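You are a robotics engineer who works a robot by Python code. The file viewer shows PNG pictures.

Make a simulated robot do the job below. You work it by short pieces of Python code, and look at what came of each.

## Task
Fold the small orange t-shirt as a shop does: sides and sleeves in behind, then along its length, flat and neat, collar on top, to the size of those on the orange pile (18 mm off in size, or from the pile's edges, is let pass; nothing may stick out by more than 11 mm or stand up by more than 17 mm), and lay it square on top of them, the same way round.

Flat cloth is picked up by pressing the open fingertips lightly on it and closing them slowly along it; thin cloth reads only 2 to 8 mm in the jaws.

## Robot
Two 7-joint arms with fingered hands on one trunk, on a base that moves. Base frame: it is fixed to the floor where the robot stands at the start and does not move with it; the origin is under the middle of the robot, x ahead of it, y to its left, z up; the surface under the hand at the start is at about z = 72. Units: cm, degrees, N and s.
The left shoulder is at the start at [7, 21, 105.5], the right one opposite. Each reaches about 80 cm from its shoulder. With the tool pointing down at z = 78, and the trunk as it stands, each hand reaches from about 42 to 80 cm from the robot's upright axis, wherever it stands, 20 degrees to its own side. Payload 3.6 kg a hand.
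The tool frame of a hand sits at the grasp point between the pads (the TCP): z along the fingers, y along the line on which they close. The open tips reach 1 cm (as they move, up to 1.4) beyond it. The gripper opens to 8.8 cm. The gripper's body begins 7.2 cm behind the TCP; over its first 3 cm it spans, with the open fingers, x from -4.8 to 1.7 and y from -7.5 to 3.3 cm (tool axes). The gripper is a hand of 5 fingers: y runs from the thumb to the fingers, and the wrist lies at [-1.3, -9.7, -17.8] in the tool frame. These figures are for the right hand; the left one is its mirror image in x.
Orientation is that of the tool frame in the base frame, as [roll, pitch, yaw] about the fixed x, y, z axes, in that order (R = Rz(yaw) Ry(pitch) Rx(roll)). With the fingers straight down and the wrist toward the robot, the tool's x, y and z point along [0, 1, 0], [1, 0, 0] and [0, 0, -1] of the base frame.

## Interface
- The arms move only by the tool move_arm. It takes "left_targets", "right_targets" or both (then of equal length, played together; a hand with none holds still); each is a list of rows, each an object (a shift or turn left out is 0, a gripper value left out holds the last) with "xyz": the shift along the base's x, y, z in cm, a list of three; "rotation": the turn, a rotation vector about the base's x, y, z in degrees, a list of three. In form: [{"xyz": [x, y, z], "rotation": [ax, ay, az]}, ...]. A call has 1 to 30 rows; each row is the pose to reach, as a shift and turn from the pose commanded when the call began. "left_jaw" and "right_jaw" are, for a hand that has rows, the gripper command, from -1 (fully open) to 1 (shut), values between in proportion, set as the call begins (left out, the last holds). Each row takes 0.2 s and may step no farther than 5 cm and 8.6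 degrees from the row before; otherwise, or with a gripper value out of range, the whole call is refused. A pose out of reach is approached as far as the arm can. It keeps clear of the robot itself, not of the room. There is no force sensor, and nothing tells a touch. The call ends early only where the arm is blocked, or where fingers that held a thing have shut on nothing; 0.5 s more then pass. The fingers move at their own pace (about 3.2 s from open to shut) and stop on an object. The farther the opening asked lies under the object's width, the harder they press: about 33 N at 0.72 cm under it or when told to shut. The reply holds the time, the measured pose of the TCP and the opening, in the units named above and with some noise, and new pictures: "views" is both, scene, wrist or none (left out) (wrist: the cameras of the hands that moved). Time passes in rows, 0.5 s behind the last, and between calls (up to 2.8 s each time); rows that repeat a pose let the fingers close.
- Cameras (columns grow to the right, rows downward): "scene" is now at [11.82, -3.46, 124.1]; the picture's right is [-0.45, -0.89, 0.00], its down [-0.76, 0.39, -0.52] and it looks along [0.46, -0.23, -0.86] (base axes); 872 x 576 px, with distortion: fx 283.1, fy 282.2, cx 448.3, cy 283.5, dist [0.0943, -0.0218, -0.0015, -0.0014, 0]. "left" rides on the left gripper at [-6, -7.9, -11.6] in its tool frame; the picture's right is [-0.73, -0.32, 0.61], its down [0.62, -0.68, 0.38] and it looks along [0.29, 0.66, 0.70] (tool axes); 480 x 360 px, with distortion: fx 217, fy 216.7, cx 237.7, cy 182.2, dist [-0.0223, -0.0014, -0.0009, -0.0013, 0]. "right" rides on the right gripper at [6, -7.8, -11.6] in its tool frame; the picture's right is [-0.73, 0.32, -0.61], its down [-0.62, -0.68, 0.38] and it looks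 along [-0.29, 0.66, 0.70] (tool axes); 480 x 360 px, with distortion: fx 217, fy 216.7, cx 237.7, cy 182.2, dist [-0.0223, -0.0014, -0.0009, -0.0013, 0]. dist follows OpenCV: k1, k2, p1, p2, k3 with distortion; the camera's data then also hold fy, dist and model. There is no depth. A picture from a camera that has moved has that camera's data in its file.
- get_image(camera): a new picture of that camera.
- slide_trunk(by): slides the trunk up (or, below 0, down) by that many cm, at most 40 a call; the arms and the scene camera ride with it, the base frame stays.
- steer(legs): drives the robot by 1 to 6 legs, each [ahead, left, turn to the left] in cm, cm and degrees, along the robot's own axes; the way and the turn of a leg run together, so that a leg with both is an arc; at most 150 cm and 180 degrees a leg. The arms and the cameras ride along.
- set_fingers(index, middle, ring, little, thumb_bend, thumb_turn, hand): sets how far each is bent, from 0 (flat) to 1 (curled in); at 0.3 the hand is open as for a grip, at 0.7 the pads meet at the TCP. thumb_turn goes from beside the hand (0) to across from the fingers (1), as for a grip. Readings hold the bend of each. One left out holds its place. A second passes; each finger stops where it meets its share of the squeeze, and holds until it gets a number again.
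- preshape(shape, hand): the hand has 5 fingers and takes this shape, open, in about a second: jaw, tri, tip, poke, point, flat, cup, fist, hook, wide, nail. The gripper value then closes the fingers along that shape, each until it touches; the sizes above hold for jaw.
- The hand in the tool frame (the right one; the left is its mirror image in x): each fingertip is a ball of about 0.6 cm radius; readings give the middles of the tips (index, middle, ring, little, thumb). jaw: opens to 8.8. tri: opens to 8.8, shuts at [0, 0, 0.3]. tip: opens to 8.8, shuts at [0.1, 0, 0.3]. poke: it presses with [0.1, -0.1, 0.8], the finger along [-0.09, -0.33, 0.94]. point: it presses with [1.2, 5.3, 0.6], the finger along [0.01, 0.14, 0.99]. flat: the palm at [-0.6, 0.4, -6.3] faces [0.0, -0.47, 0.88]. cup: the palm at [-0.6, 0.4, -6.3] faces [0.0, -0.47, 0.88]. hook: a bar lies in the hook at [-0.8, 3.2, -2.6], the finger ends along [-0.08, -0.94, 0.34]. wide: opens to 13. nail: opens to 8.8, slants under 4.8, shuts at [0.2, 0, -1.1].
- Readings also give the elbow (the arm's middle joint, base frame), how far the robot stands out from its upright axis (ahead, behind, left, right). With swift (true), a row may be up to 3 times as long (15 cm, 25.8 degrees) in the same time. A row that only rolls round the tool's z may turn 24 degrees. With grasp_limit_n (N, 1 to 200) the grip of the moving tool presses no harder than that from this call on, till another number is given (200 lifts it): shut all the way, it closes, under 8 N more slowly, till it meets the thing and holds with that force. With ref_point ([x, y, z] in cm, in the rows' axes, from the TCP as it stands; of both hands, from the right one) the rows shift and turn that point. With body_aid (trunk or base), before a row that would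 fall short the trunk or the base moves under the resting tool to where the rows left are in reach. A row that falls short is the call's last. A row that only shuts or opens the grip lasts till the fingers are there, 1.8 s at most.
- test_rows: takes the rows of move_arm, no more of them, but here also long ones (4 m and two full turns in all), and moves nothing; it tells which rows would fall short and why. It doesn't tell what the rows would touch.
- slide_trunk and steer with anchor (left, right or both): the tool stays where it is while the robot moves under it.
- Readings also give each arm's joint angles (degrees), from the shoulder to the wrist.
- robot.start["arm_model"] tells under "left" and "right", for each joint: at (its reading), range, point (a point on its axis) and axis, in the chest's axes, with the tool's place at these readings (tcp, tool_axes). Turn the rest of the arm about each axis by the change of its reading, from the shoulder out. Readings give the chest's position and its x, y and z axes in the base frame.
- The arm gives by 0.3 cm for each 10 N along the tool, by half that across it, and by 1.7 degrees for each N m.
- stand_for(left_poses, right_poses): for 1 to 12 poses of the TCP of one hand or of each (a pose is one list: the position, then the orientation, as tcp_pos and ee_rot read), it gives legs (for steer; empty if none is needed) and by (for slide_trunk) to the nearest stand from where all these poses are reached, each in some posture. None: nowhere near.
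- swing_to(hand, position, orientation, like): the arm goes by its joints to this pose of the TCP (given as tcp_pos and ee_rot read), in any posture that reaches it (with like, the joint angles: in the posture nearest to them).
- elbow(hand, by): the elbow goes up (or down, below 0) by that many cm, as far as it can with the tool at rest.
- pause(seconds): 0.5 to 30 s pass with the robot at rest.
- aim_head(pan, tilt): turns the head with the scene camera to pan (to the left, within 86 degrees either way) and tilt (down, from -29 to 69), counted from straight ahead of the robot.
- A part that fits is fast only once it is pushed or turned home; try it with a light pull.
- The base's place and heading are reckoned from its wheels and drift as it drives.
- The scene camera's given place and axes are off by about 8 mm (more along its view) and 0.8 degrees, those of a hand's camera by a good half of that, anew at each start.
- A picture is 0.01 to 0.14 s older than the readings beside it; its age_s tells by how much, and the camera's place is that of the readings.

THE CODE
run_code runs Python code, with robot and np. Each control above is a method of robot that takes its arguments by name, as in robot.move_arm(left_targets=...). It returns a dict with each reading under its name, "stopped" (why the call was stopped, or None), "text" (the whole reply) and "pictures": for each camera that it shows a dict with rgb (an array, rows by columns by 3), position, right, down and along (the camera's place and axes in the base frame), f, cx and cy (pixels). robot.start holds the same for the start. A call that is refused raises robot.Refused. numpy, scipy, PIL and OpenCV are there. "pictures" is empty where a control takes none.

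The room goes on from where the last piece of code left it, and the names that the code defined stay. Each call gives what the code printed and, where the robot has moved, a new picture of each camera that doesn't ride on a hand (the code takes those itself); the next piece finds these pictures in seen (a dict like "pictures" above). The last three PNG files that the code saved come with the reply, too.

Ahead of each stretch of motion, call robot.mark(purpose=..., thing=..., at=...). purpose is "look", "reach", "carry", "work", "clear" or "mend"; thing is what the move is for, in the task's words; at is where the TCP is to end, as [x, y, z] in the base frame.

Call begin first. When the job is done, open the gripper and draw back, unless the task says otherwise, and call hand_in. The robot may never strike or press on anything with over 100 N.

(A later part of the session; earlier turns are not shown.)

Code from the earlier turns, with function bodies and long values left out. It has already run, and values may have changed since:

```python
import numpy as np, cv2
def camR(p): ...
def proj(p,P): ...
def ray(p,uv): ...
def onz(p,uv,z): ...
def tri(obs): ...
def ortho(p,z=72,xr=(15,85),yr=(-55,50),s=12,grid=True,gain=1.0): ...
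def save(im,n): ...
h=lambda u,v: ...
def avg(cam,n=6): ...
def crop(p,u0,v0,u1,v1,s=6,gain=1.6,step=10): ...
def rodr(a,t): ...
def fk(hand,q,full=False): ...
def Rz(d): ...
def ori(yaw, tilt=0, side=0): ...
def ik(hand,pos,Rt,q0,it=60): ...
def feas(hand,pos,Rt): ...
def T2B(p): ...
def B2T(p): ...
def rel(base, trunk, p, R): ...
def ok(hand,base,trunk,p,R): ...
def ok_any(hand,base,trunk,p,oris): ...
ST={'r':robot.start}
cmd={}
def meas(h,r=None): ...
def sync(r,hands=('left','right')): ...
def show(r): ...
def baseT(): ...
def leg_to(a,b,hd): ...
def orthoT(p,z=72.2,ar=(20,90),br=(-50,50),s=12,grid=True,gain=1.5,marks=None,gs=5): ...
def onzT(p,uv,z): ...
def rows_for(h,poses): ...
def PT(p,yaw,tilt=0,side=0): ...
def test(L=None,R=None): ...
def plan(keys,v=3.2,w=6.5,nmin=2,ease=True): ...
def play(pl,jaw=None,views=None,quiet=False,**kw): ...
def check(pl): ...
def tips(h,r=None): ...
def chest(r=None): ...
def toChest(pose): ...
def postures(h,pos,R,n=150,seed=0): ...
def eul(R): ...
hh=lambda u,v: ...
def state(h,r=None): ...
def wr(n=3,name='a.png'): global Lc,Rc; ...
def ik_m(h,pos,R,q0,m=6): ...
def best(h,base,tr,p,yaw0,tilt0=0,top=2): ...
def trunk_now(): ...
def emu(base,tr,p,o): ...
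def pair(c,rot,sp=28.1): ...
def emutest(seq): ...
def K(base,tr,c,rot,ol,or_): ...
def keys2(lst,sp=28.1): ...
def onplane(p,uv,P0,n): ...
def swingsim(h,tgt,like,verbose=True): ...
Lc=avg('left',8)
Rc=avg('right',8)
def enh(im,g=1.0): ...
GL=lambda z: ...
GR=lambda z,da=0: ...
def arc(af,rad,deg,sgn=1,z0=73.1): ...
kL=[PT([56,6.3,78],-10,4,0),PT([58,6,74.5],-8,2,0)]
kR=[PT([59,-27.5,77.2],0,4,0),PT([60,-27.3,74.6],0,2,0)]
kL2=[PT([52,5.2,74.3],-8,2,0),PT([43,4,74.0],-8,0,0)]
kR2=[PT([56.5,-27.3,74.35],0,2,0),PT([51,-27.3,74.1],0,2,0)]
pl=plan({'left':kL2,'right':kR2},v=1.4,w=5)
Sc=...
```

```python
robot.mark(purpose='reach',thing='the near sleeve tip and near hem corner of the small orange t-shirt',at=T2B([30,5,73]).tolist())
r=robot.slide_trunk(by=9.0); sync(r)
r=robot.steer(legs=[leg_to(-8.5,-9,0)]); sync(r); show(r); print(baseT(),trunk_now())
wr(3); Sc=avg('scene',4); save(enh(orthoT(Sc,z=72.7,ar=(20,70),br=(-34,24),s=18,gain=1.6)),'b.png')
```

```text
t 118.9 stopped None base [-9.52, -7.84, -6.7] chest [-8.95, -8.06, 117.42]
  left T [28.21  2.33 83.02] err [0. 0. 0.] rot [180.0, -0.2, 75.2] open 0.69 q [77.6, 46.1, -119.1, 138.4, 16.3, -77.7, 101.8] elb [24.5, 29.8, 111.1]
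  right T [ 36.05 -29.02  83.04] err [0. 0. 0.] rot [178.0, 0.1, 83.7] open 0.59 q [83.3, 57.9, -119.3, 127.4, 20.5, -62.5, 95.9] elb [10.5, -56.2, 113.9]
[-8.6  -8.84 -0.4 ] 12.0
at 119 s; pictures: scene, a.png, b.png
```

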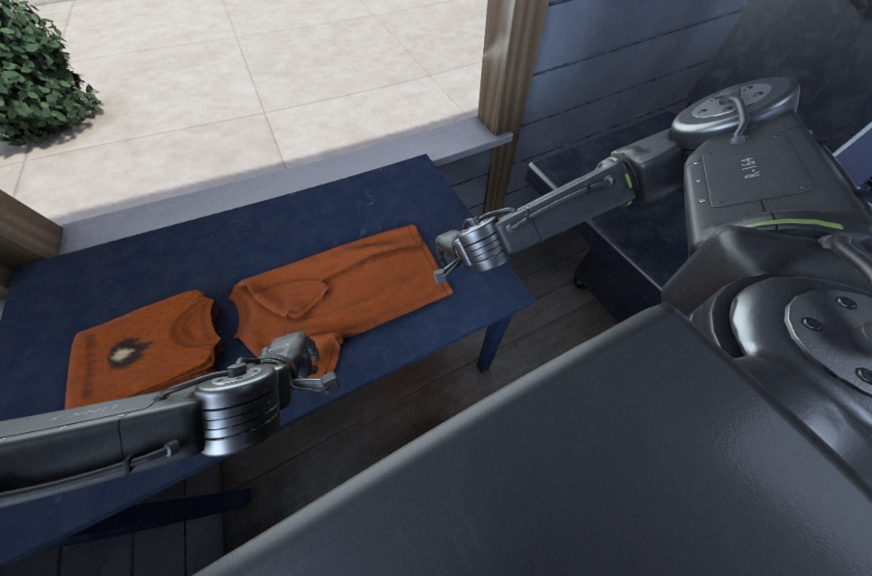

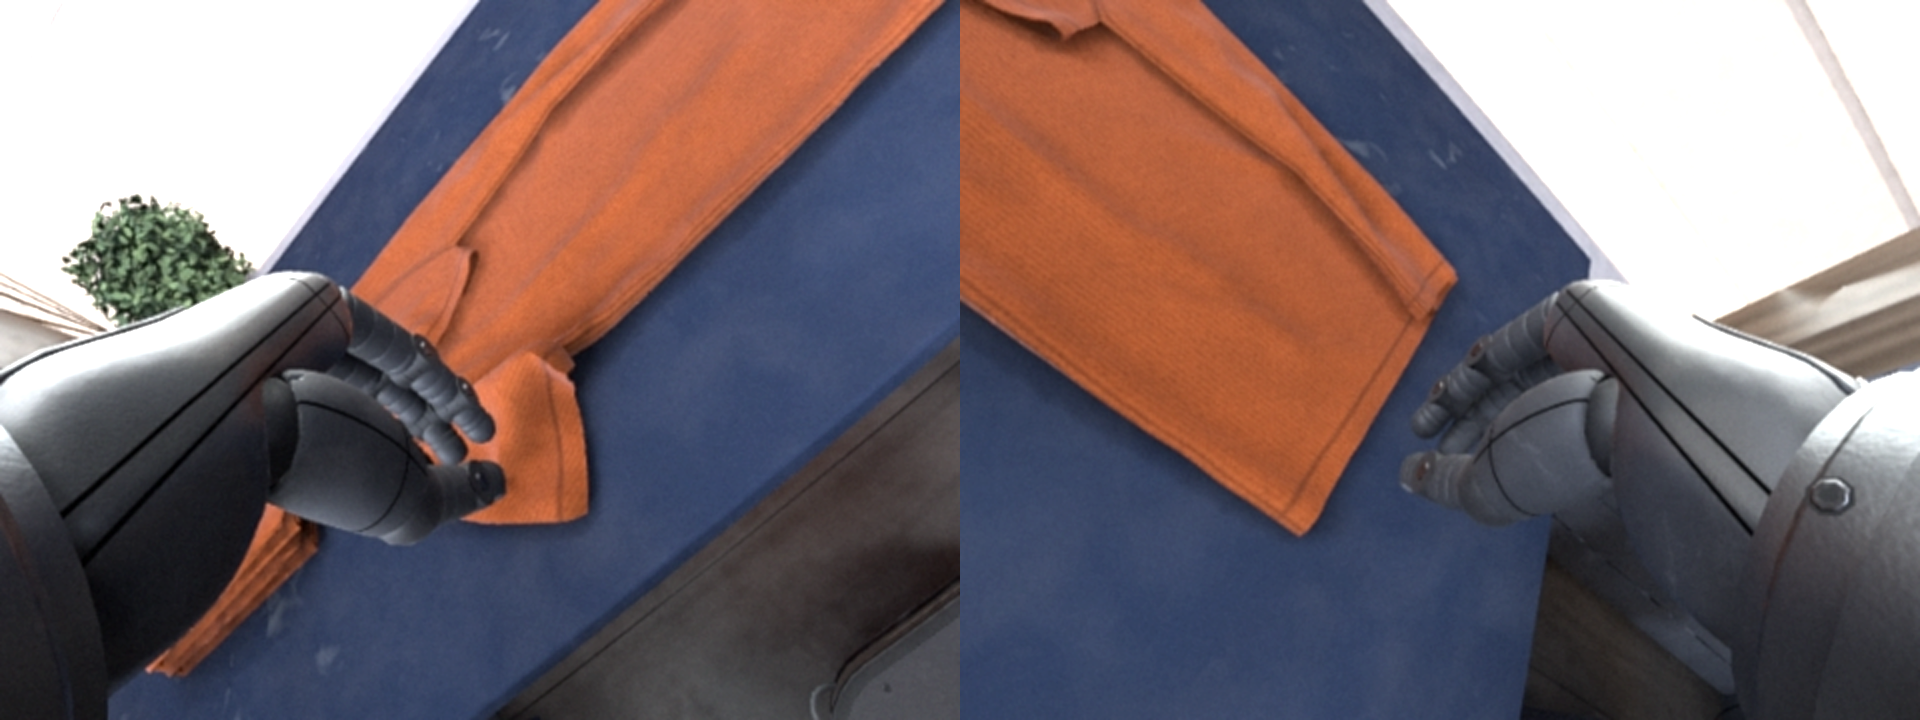

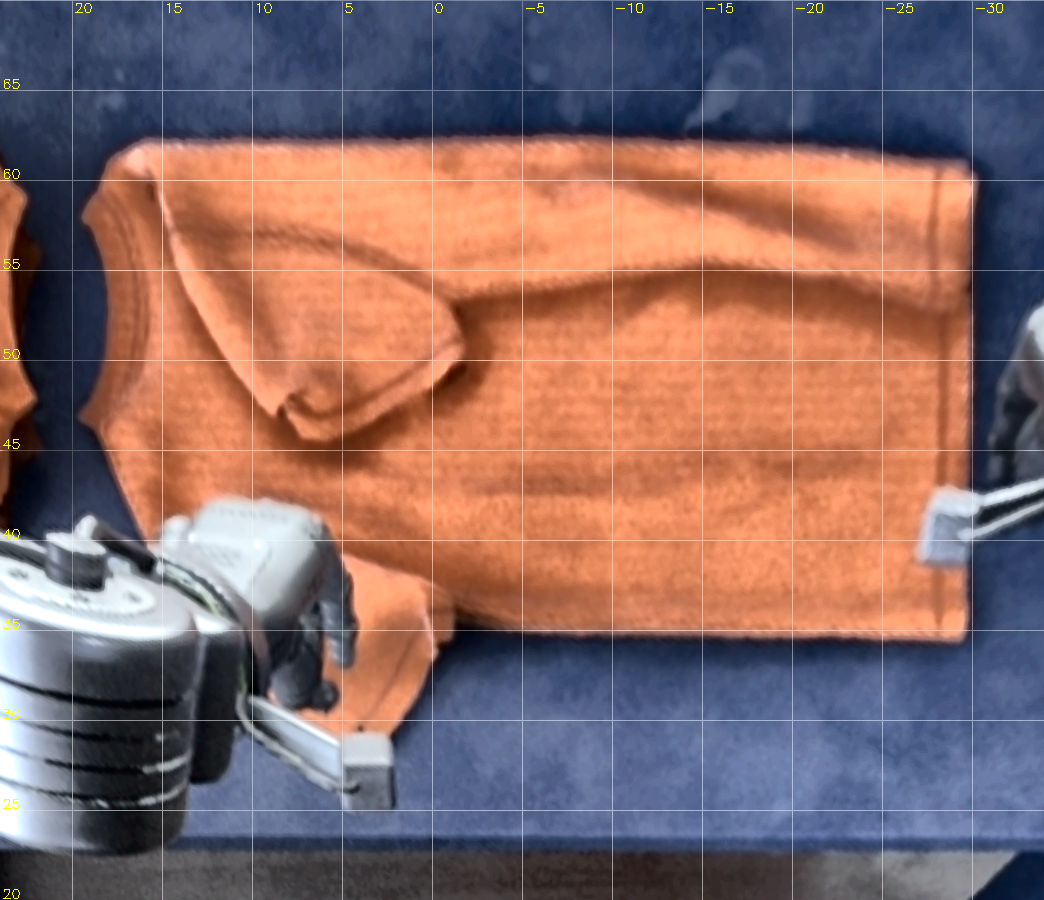

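```python
S4=avg('scene',8)
save(np.hstack([enh(crop(S4,240,265,340,335,s=10,gain=1.8)),enh(crop(Rc,0,0,100,70,s=10,gain=1.2))]),'a.png')
save(np.hstack([orthoT(Lc,z=72.6,ar=(22,42),br=(-8,14),s=30,gain=1.3),orthoT(Rc,z=72.5,ar=(28,48),br=(-36,-14),s=30,gain=1.3)]),'b.png')
```

```text
at 119 s; pictures: a.png, b.png
```

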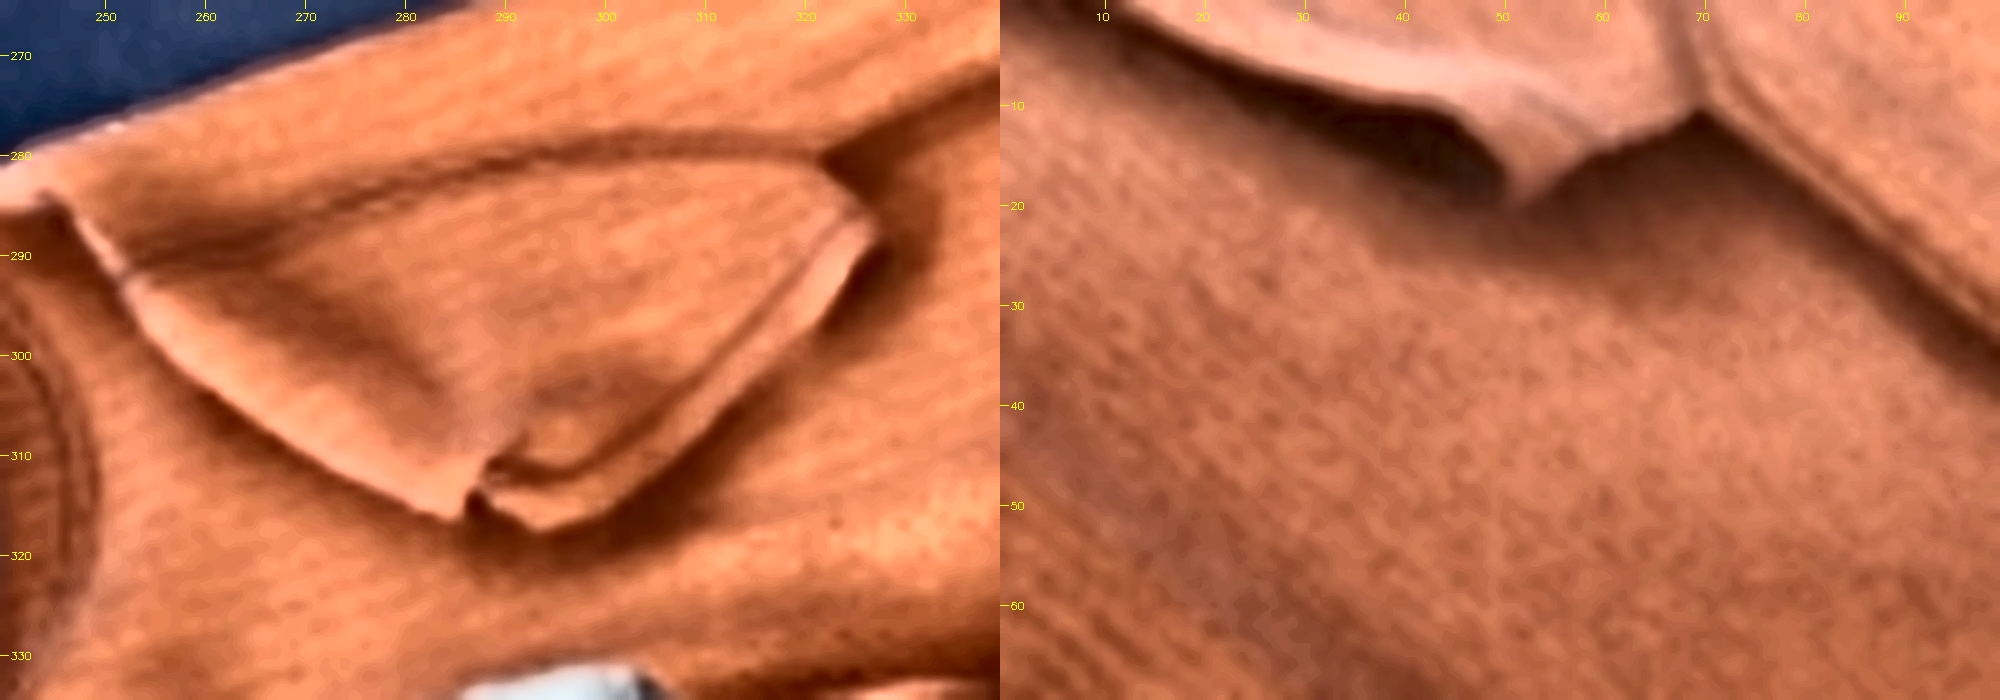

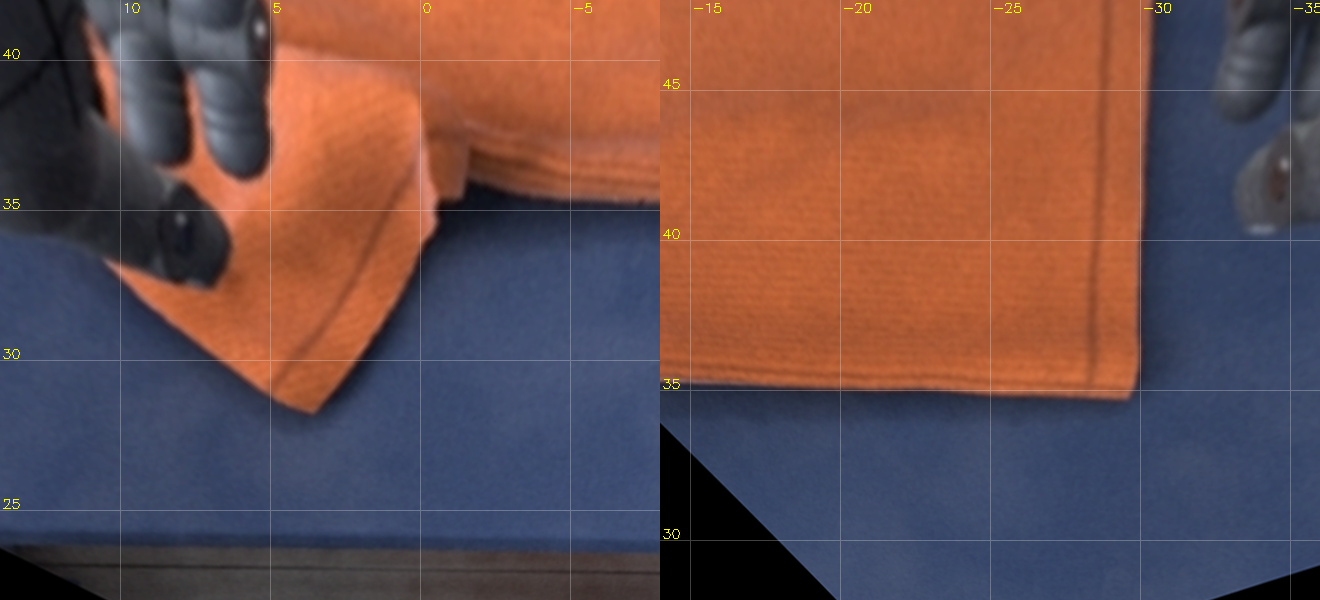

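```python
for nm,obs in [('cuff low corner',[(S4,(327,287)),(Rc,(52,19))]),('armpit',[(S4,(322,280.5)),(Rc,(70,11)),(Lc,hh(460,245))]),('near hem corner',[(S4,(453.5,293)),(Rc,hh(1302-960,536))]),('far hem corner',[(S4,(415,224)),(Rc,hh(1455-960,272))])]:
    X,e=tri(obs); print(nm,B2T(X),e)
print('tip',[B2T(x) for x in (tri([(S4,(293.5,317.5)),(Sc,(293.5,317.5))])[0],)] if 0 else '')
GL=lambda z,s=0:PT(np.array([30.4,4.6,z])+s*np.array([np.cos(np.radians(12)),np.sin(np.radians(12)),0]),12,2,0); GR=lambda z,s=0:PT([36.7+s,-27.6,z],0,2)
check(plan({'left':[GL(77),GL(72.8),PT([29,7,79],-5,0,0),PT([42,7,81],-5,0,0),PT([55,7,75.3],-5,-12,0)],'right':[GR(77),GR(72.8),GR(76,2),GR(77,6),PT([48,-28,74.7],0,-12,0)]}))
```

```text
cuff low corner [51.82 -1.56 71.21] [0.12, 0.12]
armpit [54.06 -1.5  72.06] [0.6, 0.36, 0.26]
near hem corner [ 35.41 -30.29  70.51] [0.03, 0.03]
far hem corner [ 60.09 -30.28  73.02] [0.02, 0.02]
tip 
18 rows: ['every row is in reach']
at 119 s; pictures: scene
```

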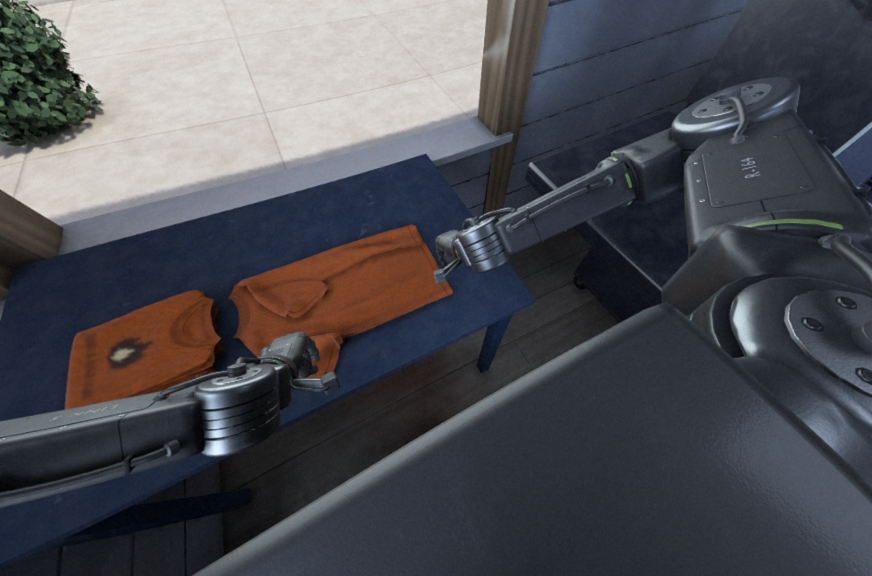

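```python
KEEP=[]
_wr=wr
def wr(n=3,name='a.png'):
    _wr(n,name); KEEP.append(('left',Lc,baseT(),ST['r']['t'])); KEEP.append(('right',Rc,baseT(),ST['r']['t']))
KEEP+= [('left',Lc,baseT(),119),('right',Rc,baseT(),119),('scene',S4,baseT(),119)]
robot.mark(purpose='work',thing='smooth the far sleeve tip of the small orange t-shirt',at=T2B([42,7.3,74]).tolist())
pl=plan({'left':[PT([46,7,78.5],0,2,0),PT([50.5,7.2,76.5],0,2,0),PT([51,7.2,74.4],0,2,0)],'right':[PT([36.5,-28,79],0,2),PT([36.7,-27.7,76.5],0,2),GR(75.2)]},v=2.6,w=5)
if check(pl):
    r=play(pl,jaw={'left':0.85,'right':0.42}); wr(3)
```

```text
13 rows: ['every row is in reach']
t 121.9 stopped None base [-9.52, -7.84, -6.7] chest [-8.93, -8.07, 117.5]
  left T [50.96  7.18 74.37] err [-0.04 -0.02 -0.03] rot [178.0, 0.1, 83.5] open 0.69 q [74.3, 32.9, -115.2, 81.9, 29.5, -42.4, 89.8] elb [27.4, 23.5, 109.0]
  right T [ 36.67 -27.61  75.24] err [-0.03 -0.01  0.04] rot [178.0, 0.1, 83.7] open 2.5 q [72.3, 49.4, -119.9, 115.1, 10.5, -59.0, 103.5] elb [13.1, -53.5, 109.5]
at 122 s; pictures: scene, a.png
```

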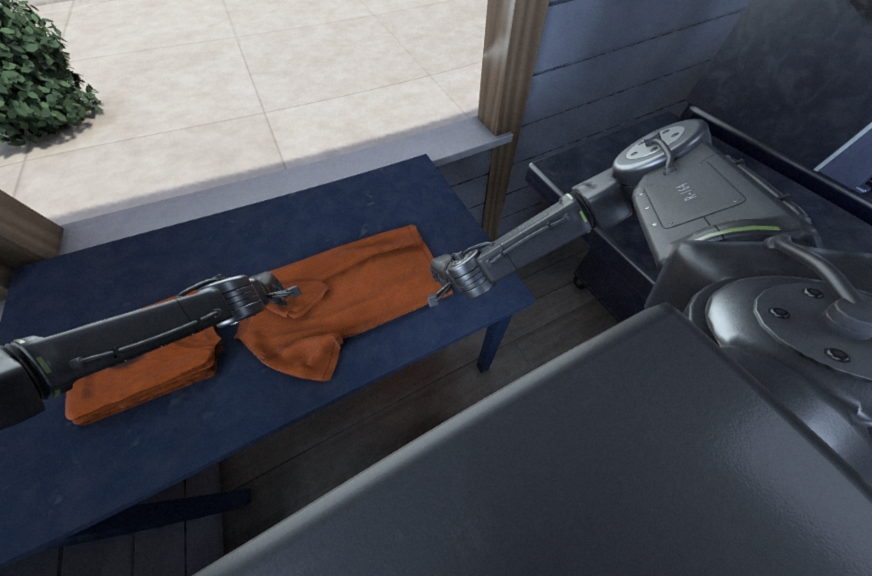

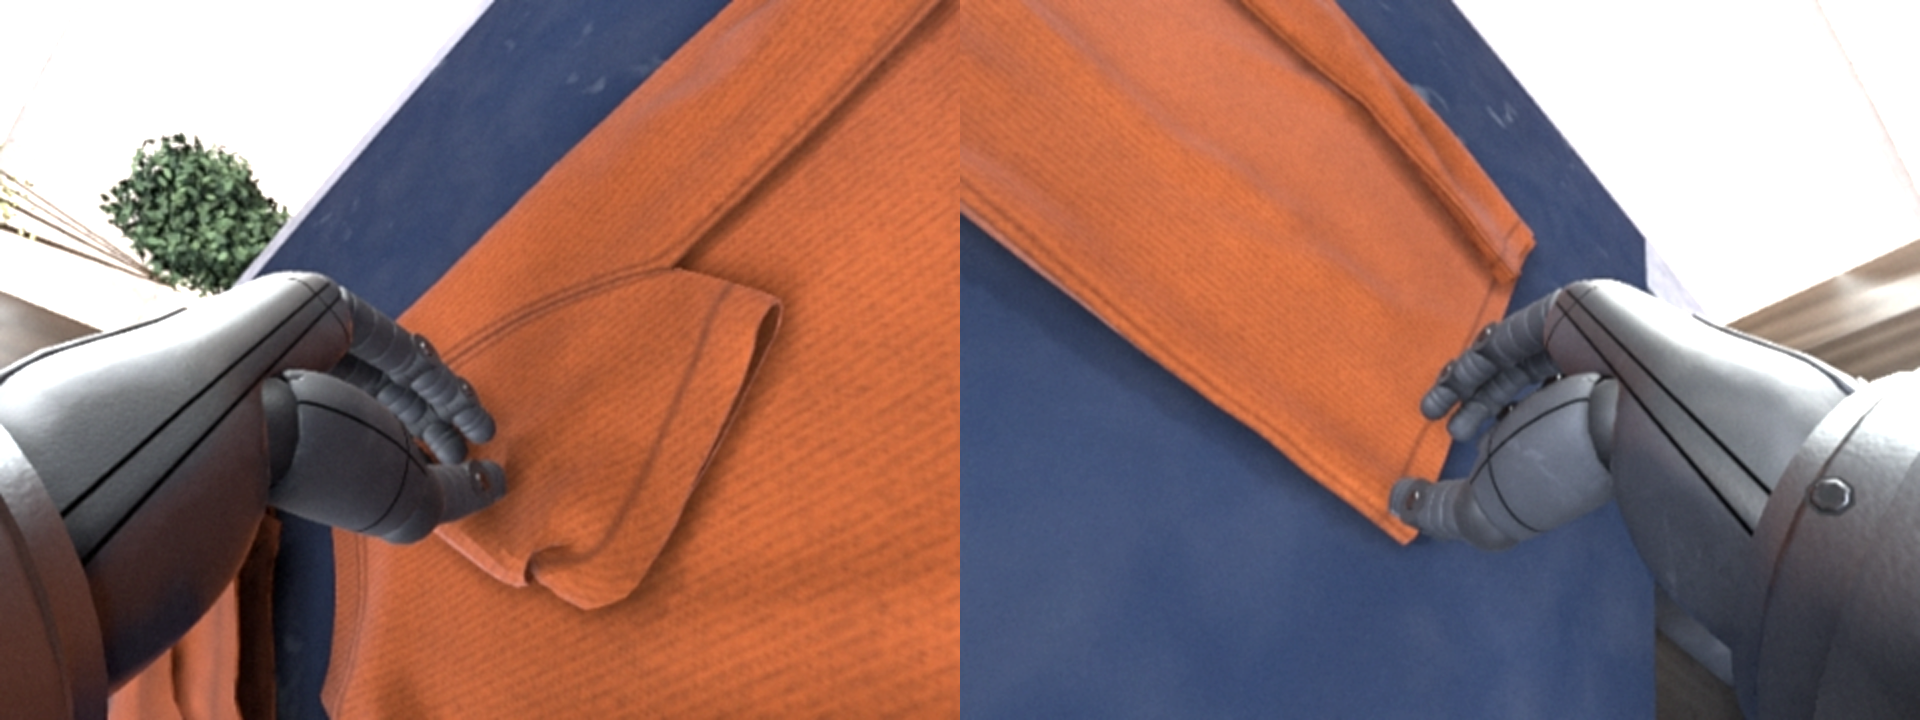

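```python
r=play(plan({'left':[PT([47.5,7.2,74.3],0,2,0),PT([44,7,74.2],0,2,0),PT([41.5,6.8,76.5],2,2,0)]},v=1.5),quiet=True)
_wr(1,'b.png')
robot.mark(purpose='reach',thing='the near sleeve tip and near hem corner of the small orange t-shirt',at=T2B([30.4,4.6,73]).tolist())
pl=plan({'left':[PT([34,5.3,78],9,2,0),GL(75.3)]},v=2.2)
if check(pl):
    r=play(pl,jaw={'left':0.35}); wr(3)
    tl,tr=tips('left'),tips('right'); print(tl,tr)
    save(np.hstack([orthoT(Lc,z=72.6,ar=(24,40),br=(-6,14),s=36,gain=1.3,marks=tl),orthoT(Rc,z=72.5,ar=(29,45),br=(-36,-16),s=36,gain=1.3,marks=tr)]),'c.png')
```

```text
8 rows: ['every row is in reach']
t 126.3 stopped None base [-9.52, -7.84, -6.7] chest [-8.99, -8.06, 117.33]
  left T [30.33  4.62 75.3 ] err [-0.07  0.02  0.  ] rot [178.1, -0.1, 95.9] open 2.79 q [78.8, 32.8, -133.9, 123.7, 15.2, -81.1, 132.2] elb [27.6, 23.9, 110.1]
  right T [ 36.66 -27.61  75.25] err [-0.04 -0.01  0.05] rot [178.0, 0.1, 83.6] open 2.5 q [72.6, 49.5, -119.9, 115.3, 10.8, -59.1, 103.3] elb [13.1, -53.6, 109.4]
[[32.45  4.53 75.07]
 [32.15  5.99 74.98]
 [31.8   7.29 75.36]
 [31.75  8.61 76.39]
 [28.3   4.22 74.97]] [[ 38.46 -27.15  75.07]
 [ 38.59 -28.55  75.02]
 [ 38.47 -30.01  75.19]
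 [ 38.68 -31.26  76.37]
 [ 34.75 -27.62  74.83]]
at 126 s; pictures: scene, b.png, a.png, c.png
```

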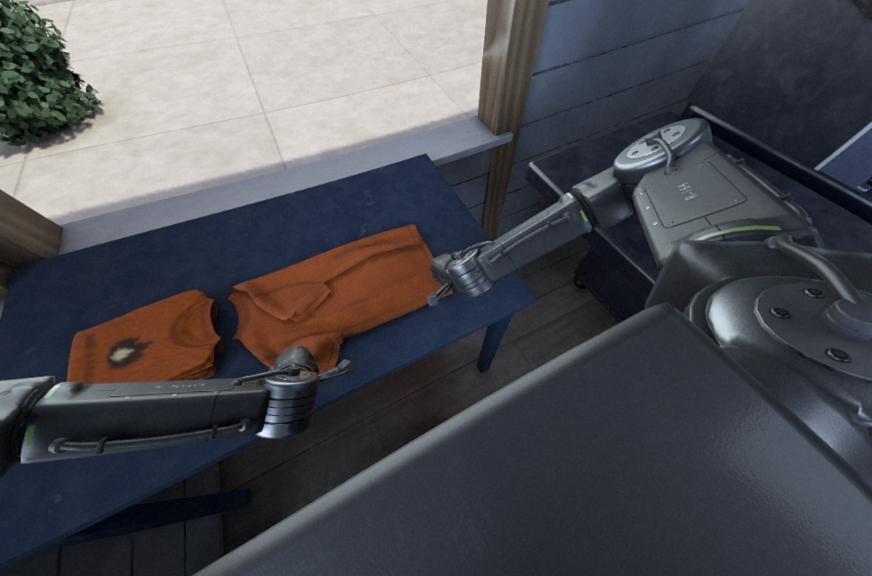

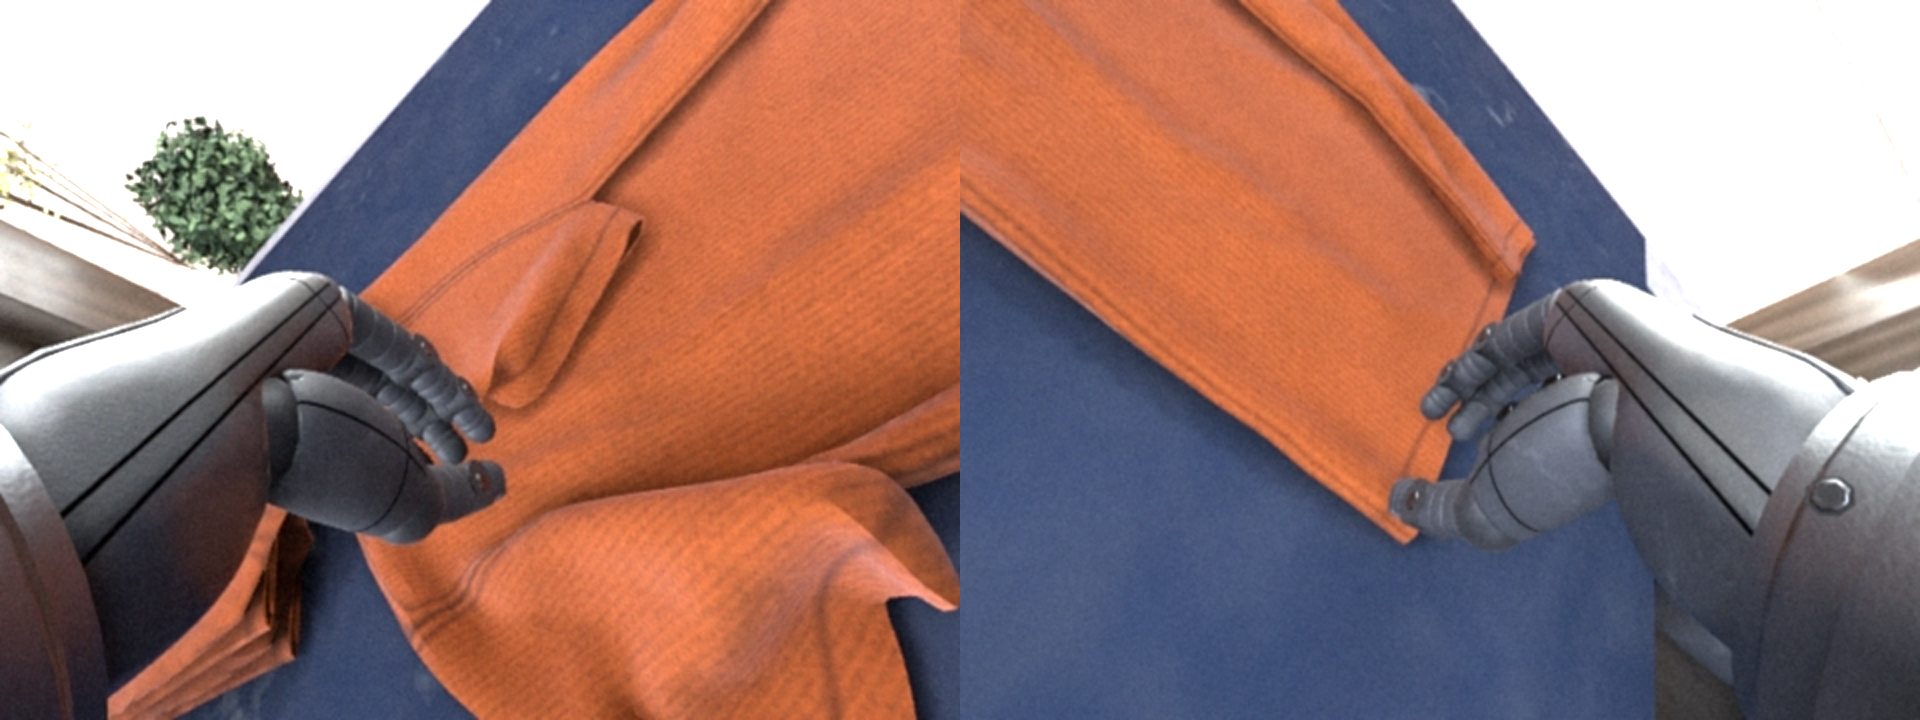

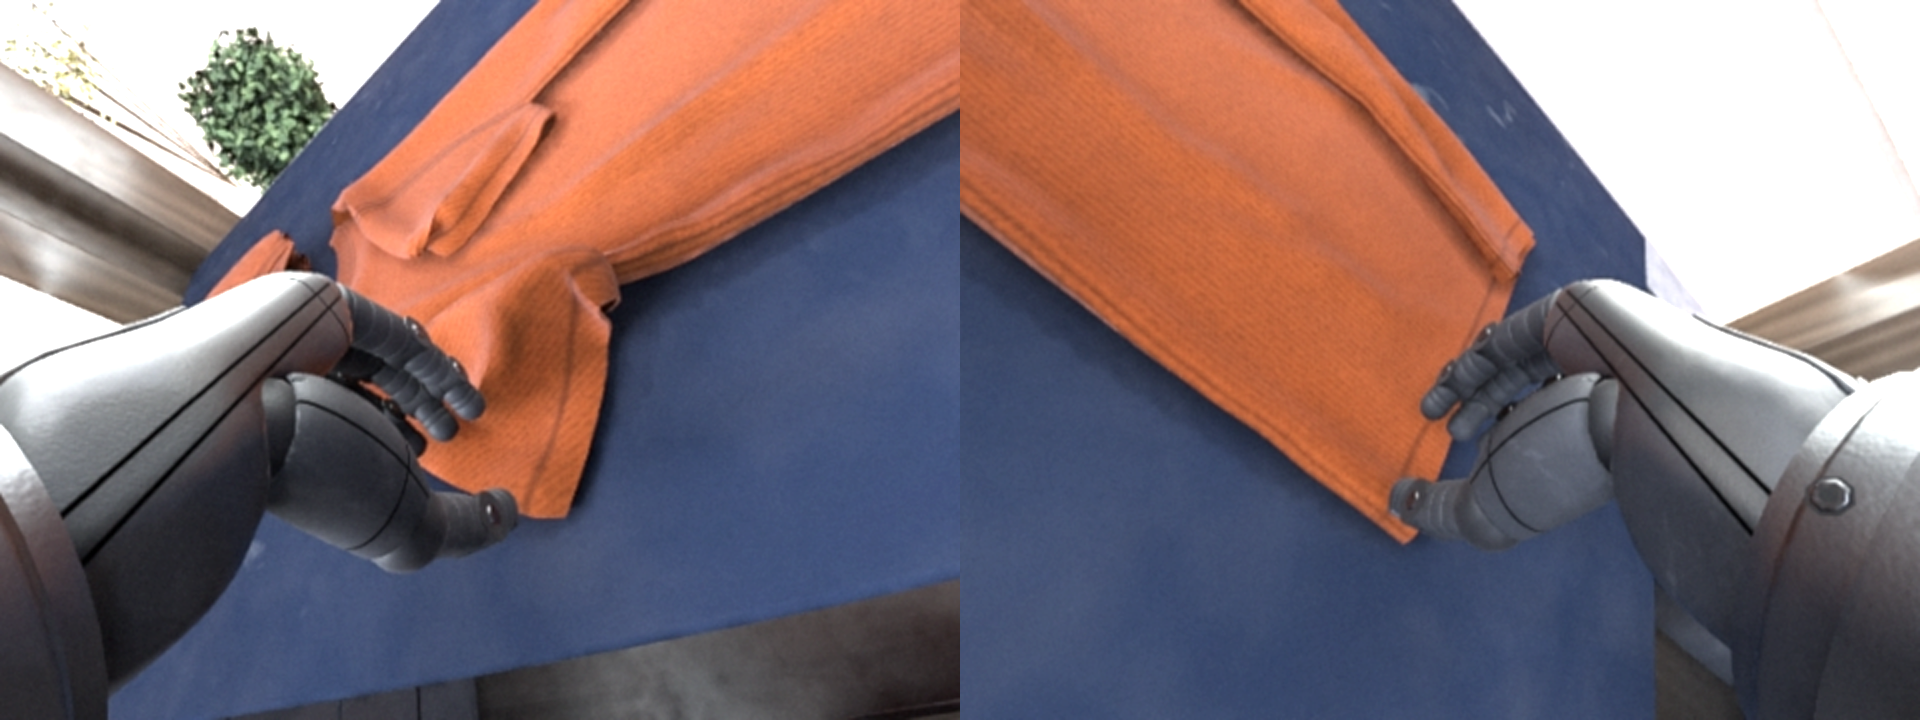

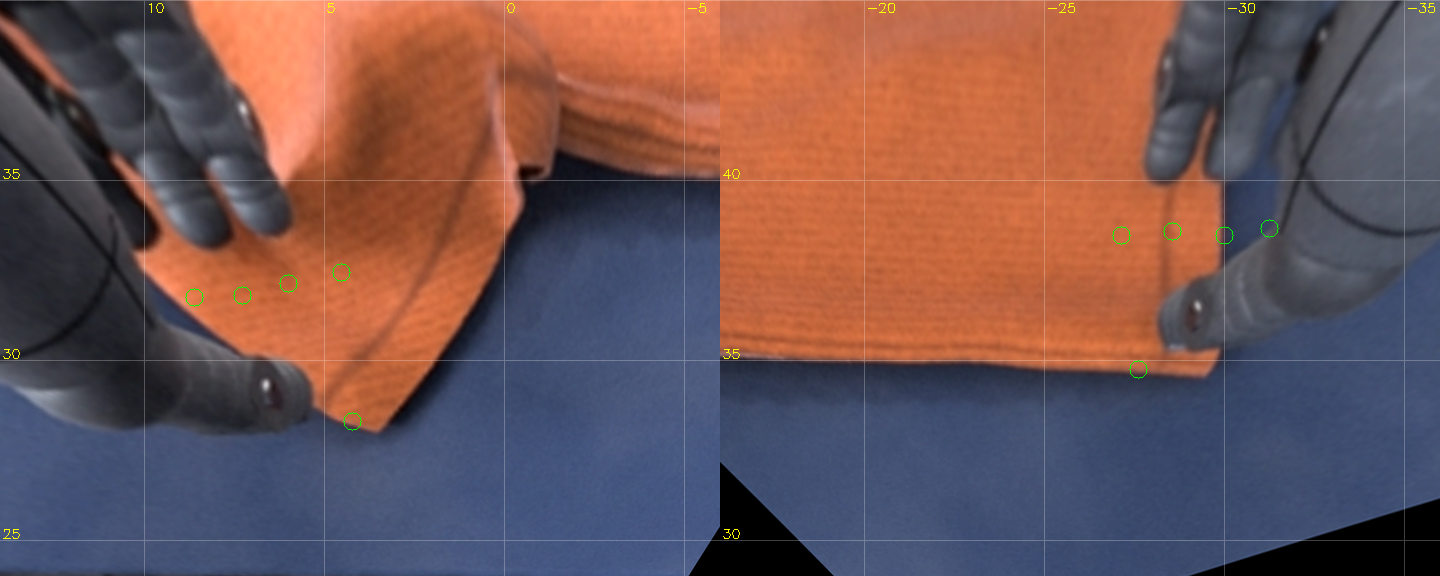

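```python
GL=lambda z,s=0:PT(np.array([30.8,4.1,z])+s*np.array([1,0.1,0]),7,1.5,0); GR=lambda z,s=0:PT([37.0+s,-27.7,z],0,0.5)
r=play(plan({'left':[GL(72.9)],'right':[GR(72.9)]},v=0.9),quiet=True); print(state('left'),'\n',state('right'))
sft=[0.15,0.35,0.55,0.75,0.9,1.0,1.0,1.0]
r=play({'left':[GL(72.9,0.5*s) for s in sft],'right':[GR(72.9,s) for s in sft]},jaw=1.0,grasp_limit_n=8); print(state('left'),'\n',state('right')); print(r['left_fingertips'],r['right_fingertips'])
wr(2)
```

```text
dz 0.20 tipz [72.85 72.85 73.14 72.79] bend [0.57, 0.57, 0.57, 0.57, 0.57, 1.0] rot [178.6, 0.1, 90.8] 
 dz 0.20 tipz [72.87 72.8  72.97 72.83] bend [0.59, 0.59, 0.58, 0.59, 0.59, 1.0] rot [179.6, -0.2, 83.6]
t 130.1 stopped None base [-9.53, -7.84, -6.7] chest [-9.19, -8.03, 117.42]
  left T [31.22  4.06 73.2 ] err [-0.09 -0.08  0.3 ] rot [178.5, 0.1, 90.7] open 0.0 q [75.1, 33.5, -132.2, 118.6, 11.3, -75.0, 126.7] elb [27.0, 24.2, 108.7]
  right T [ 37.89 -27.67  73.27] err [-0.11  0.04  0.37] rot [179.5, -0.2, 83.6] open 0.0 q [70.8, 46.9, -119.1, 108.8, 12.7, -54.8, 102.3] elb [13.8, -52.6, 108.6]
dz 0.30 tipz [72.98 72.84 73.07 72.93] bend [0.71, 0.71, 0.72, 0.72, 0.7, 1.0] rot [178.5, 0.1, 90.7] 
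 dz 0.37 tipz [72.86 72.74 73.28 72.88] bend [0.67, 0.7, 0.72, 0.72, 0.7, 1.0] rot [179.5, -0.2, 83.6]
[[-0.56, -0.04, 0.22], [1.01, 0.2, 0.36], [2.41, -0.03, 0.13], [3.63, -0.01, -1.09], [0.02, -0.63, 0.25]] [[0.67, 0.49, 0.42], [-0.88, 0.38, 0.53], [-2.32, -0.15, -0.02], [-3.69, 0.02, -0.94], [0.0, -0.83, 0.38]]
at 130 s; pictures: scene, a.png
```

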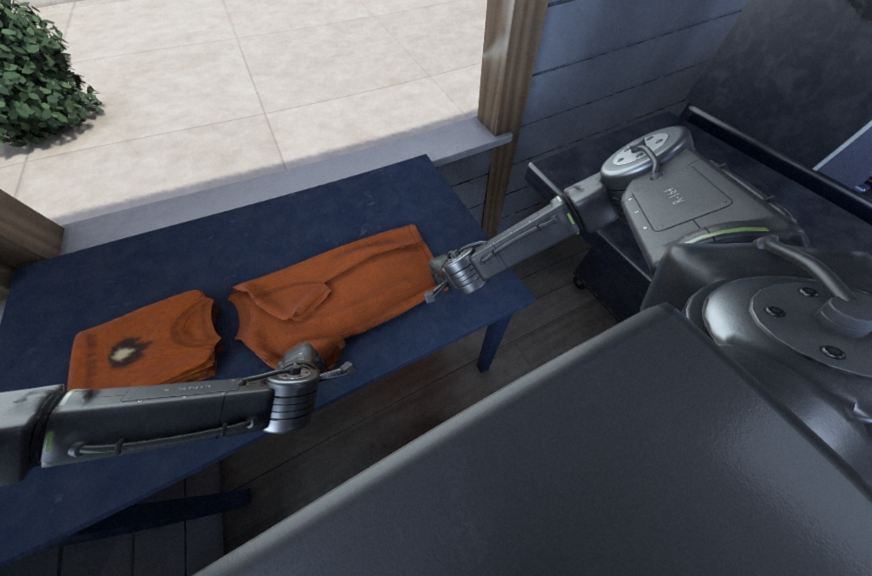

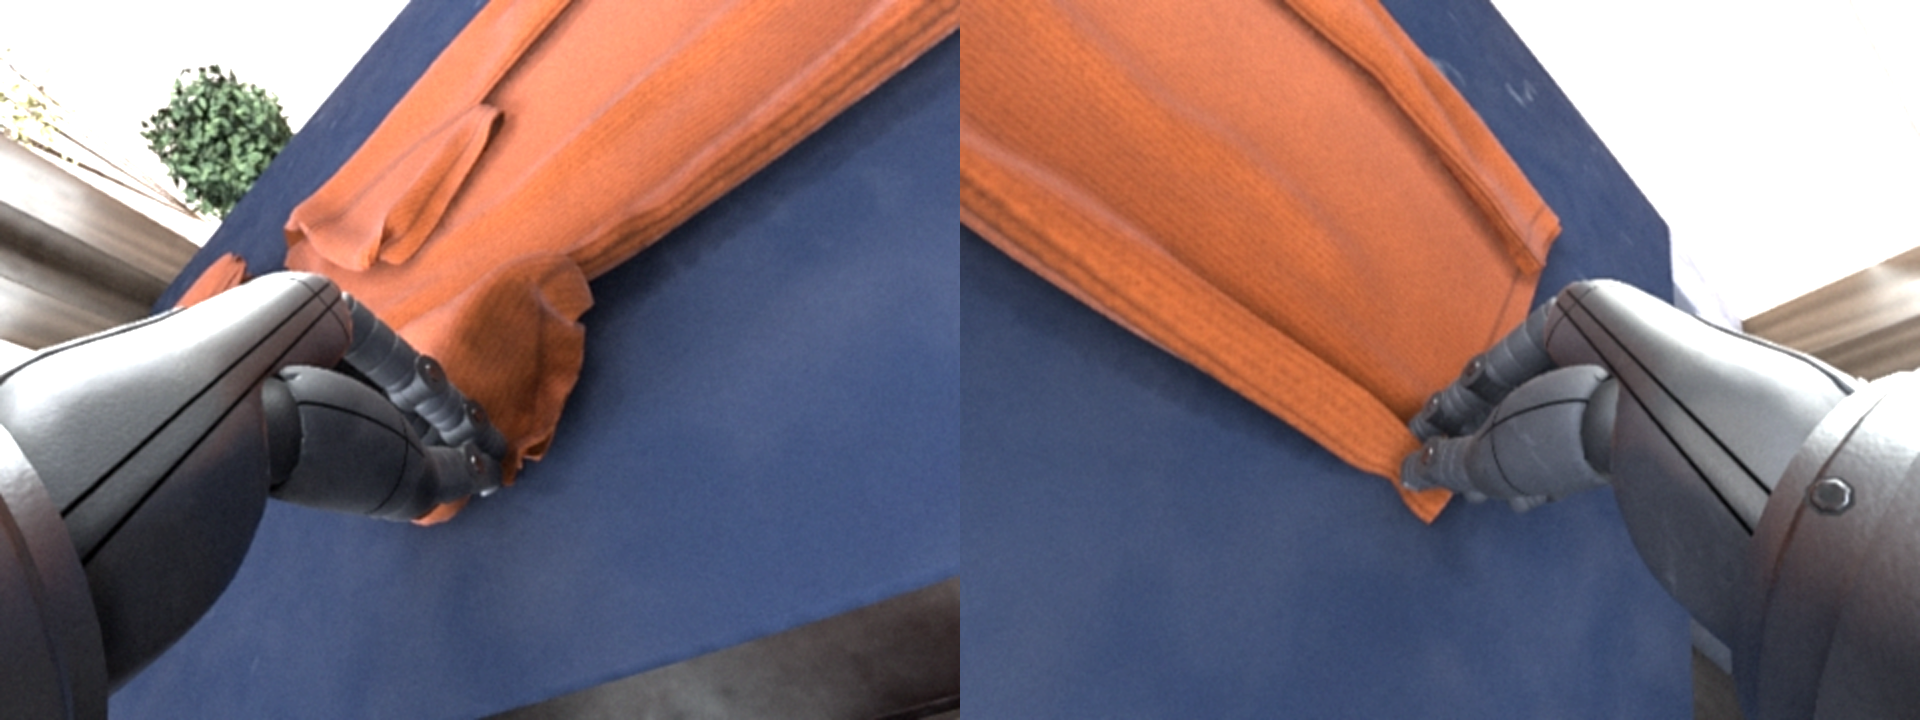

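```python
robot.mark(purpose='work',thing='fold the near side and sleeve of the small orange t-shirt in',at=T2B([55,7,75.5]).tolist())
pl=plan({'left':[PT([30,5.2,75.5],0,0,0),PT([28.3,7,78],-12,-3,0)],'right':[PT([38,-27.8,74.3],0,0),PT([38.2,-27.9,75.3],0,-2)]},v=1.2,w=5)
if check(pl):
    r=play(pl); wr(2); print(r['left_fingertips'],r['right_fingertips'])
    Sc=avg('scene',3); save(enh(orthoT(Sc,z=72.7,ar=(20,70),br=(-34,24),s=18,gain=1.6)),'b.png')
```

```text
8 rows: ['every row is in reach']
t 132.4 stopped None base [-9.52, -7.84, -6.7] chest [-9.0, -8.03, 117.5]
  left T [28.25  7.01 78.05] err [-0.05  0.02  0.05] rot [-177.1, -0.1, 71.7] open 0.0 q [78.3, 52.9, -128.1, 131.7, 10.3, -62.0, 98.7] elb [22.1, 32.8, 111.6]
  right T [ 38.13 -27.91  75.33] err [-0.07 -0.01  0.03] rot [-178.2, -0.1, 83.6] open 0.0 q [74.7, 48.4, -119.2, 111.2, 19.3, -54.9, 98.3] elb [13.8, -53.2, 110.3]
[[-0.56, 0.02, 0.31], [0.97, 0.2, 0.44], [2.41, -0.03, 0.13], [3.63, -0.01, -1.09], [0.0, -0.55, 0.3]] [[0.67, 0.49, 0.42], [-0.94, 0.38, 0.53], [-2.32, -0.15, -0.02], [-3.69, 0.02, -0.94], [-0.09, -0.67, 0.5]]
at 132 s; pictures: scene, a.png, b.png
```

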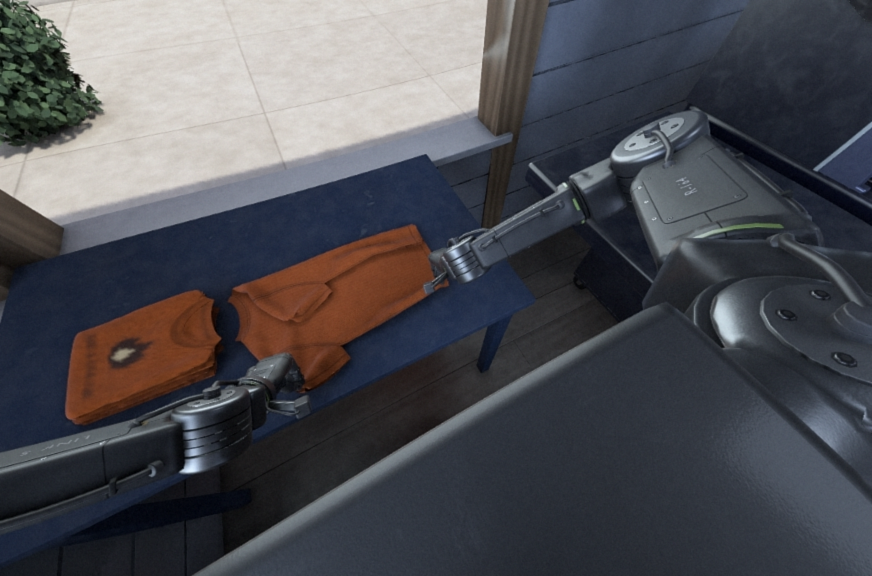

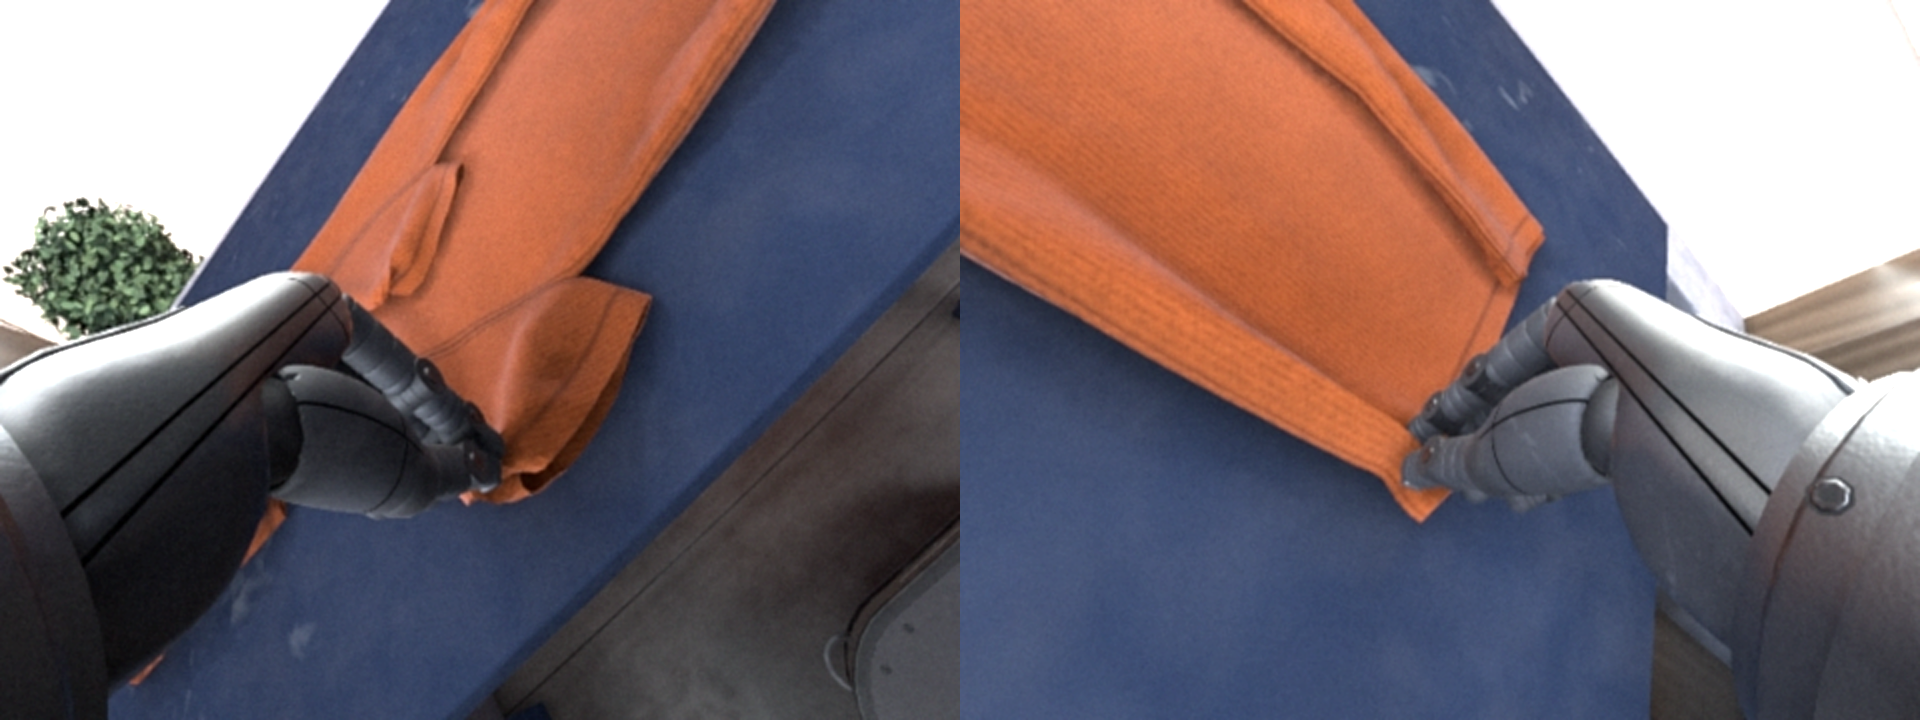

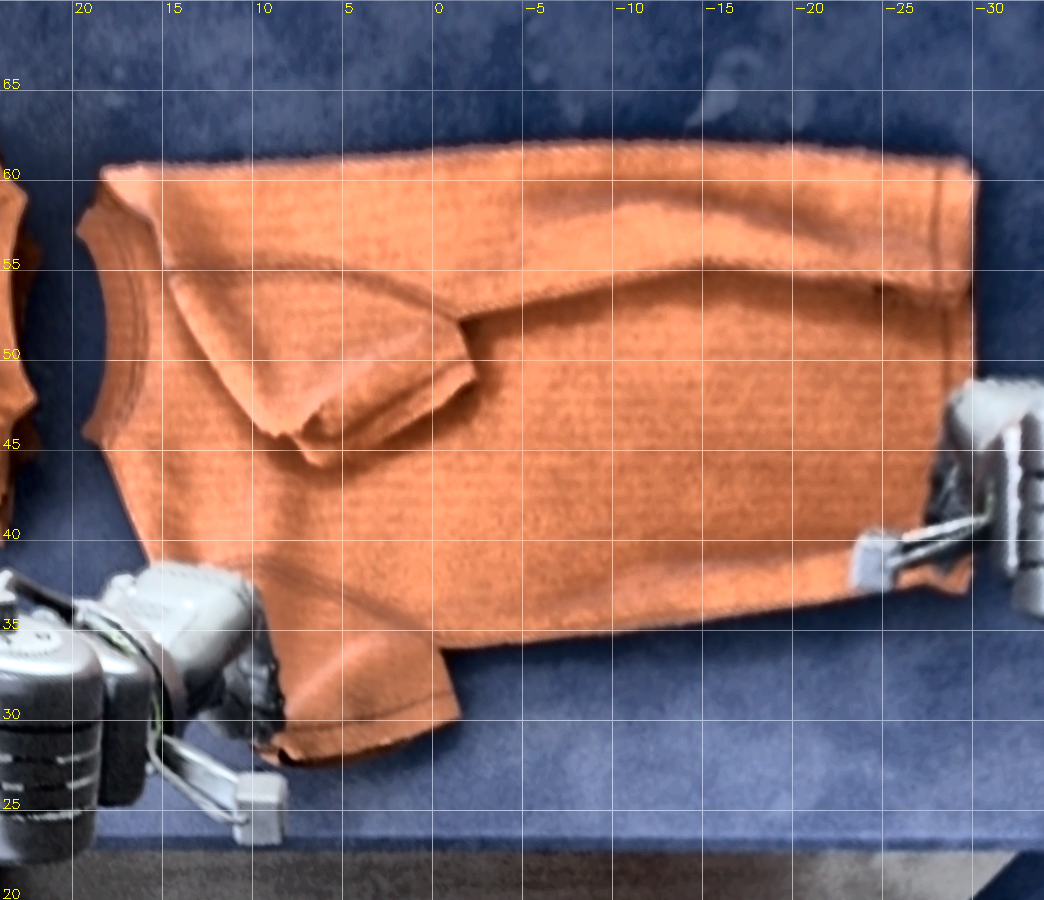

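```python
pl=plan({'left':[PT([33.5,7.6,81],-10,-4,0),PT([41,8,82],-8,-8,0),PT([47,8,80],-8,-12,0),PT([51,8,77.3],-8,-15,0)],
         'right':[PT([39.5,-28.2,76.8],0,-5),PT([41.8,-28.5,77.4],0,-9),PT([44,-28.5,76.6],0,-13),PT([45.3,-28.3,75.3],0,-16)]},v=1.8,w=5)
if check(pl):
    r=play(pl); wr(2); Sc=avg('scene',3); save(enh(orthoT(Sc,z=72.7,ar=(20,70),br=(-34,24),s=18,gain=1.6)),'b.png')
```

```text
16 rows: ['every row is in reach']
t 136.0 stopped None base [-9.52, -7.84, -6.7] chest [-8.87, -8.06, 117.47]
  left T [50.94  7.97 77.35] err [-0.06 -0.03  0.05] rot [-165.0, 0.1, 75.6] open 0.0 q [83.3, 29.7, -119.1, 73.0, 74.3, -40.7, 49.0] elb [28.9, 21.9, 112.8]
  right T [ 45.33 -28.3   75.3 ] err [0.03 0.   0.  ] rot [-164.4, 0.0, 83.7] open 0.0 q [82.8, 36.7, -122.0, 86.9, 59.7, -43.2, 70.4] elb [18.9, -48.8, 112.7]
at 136 s; pictures: scene, a.png, b.png
```

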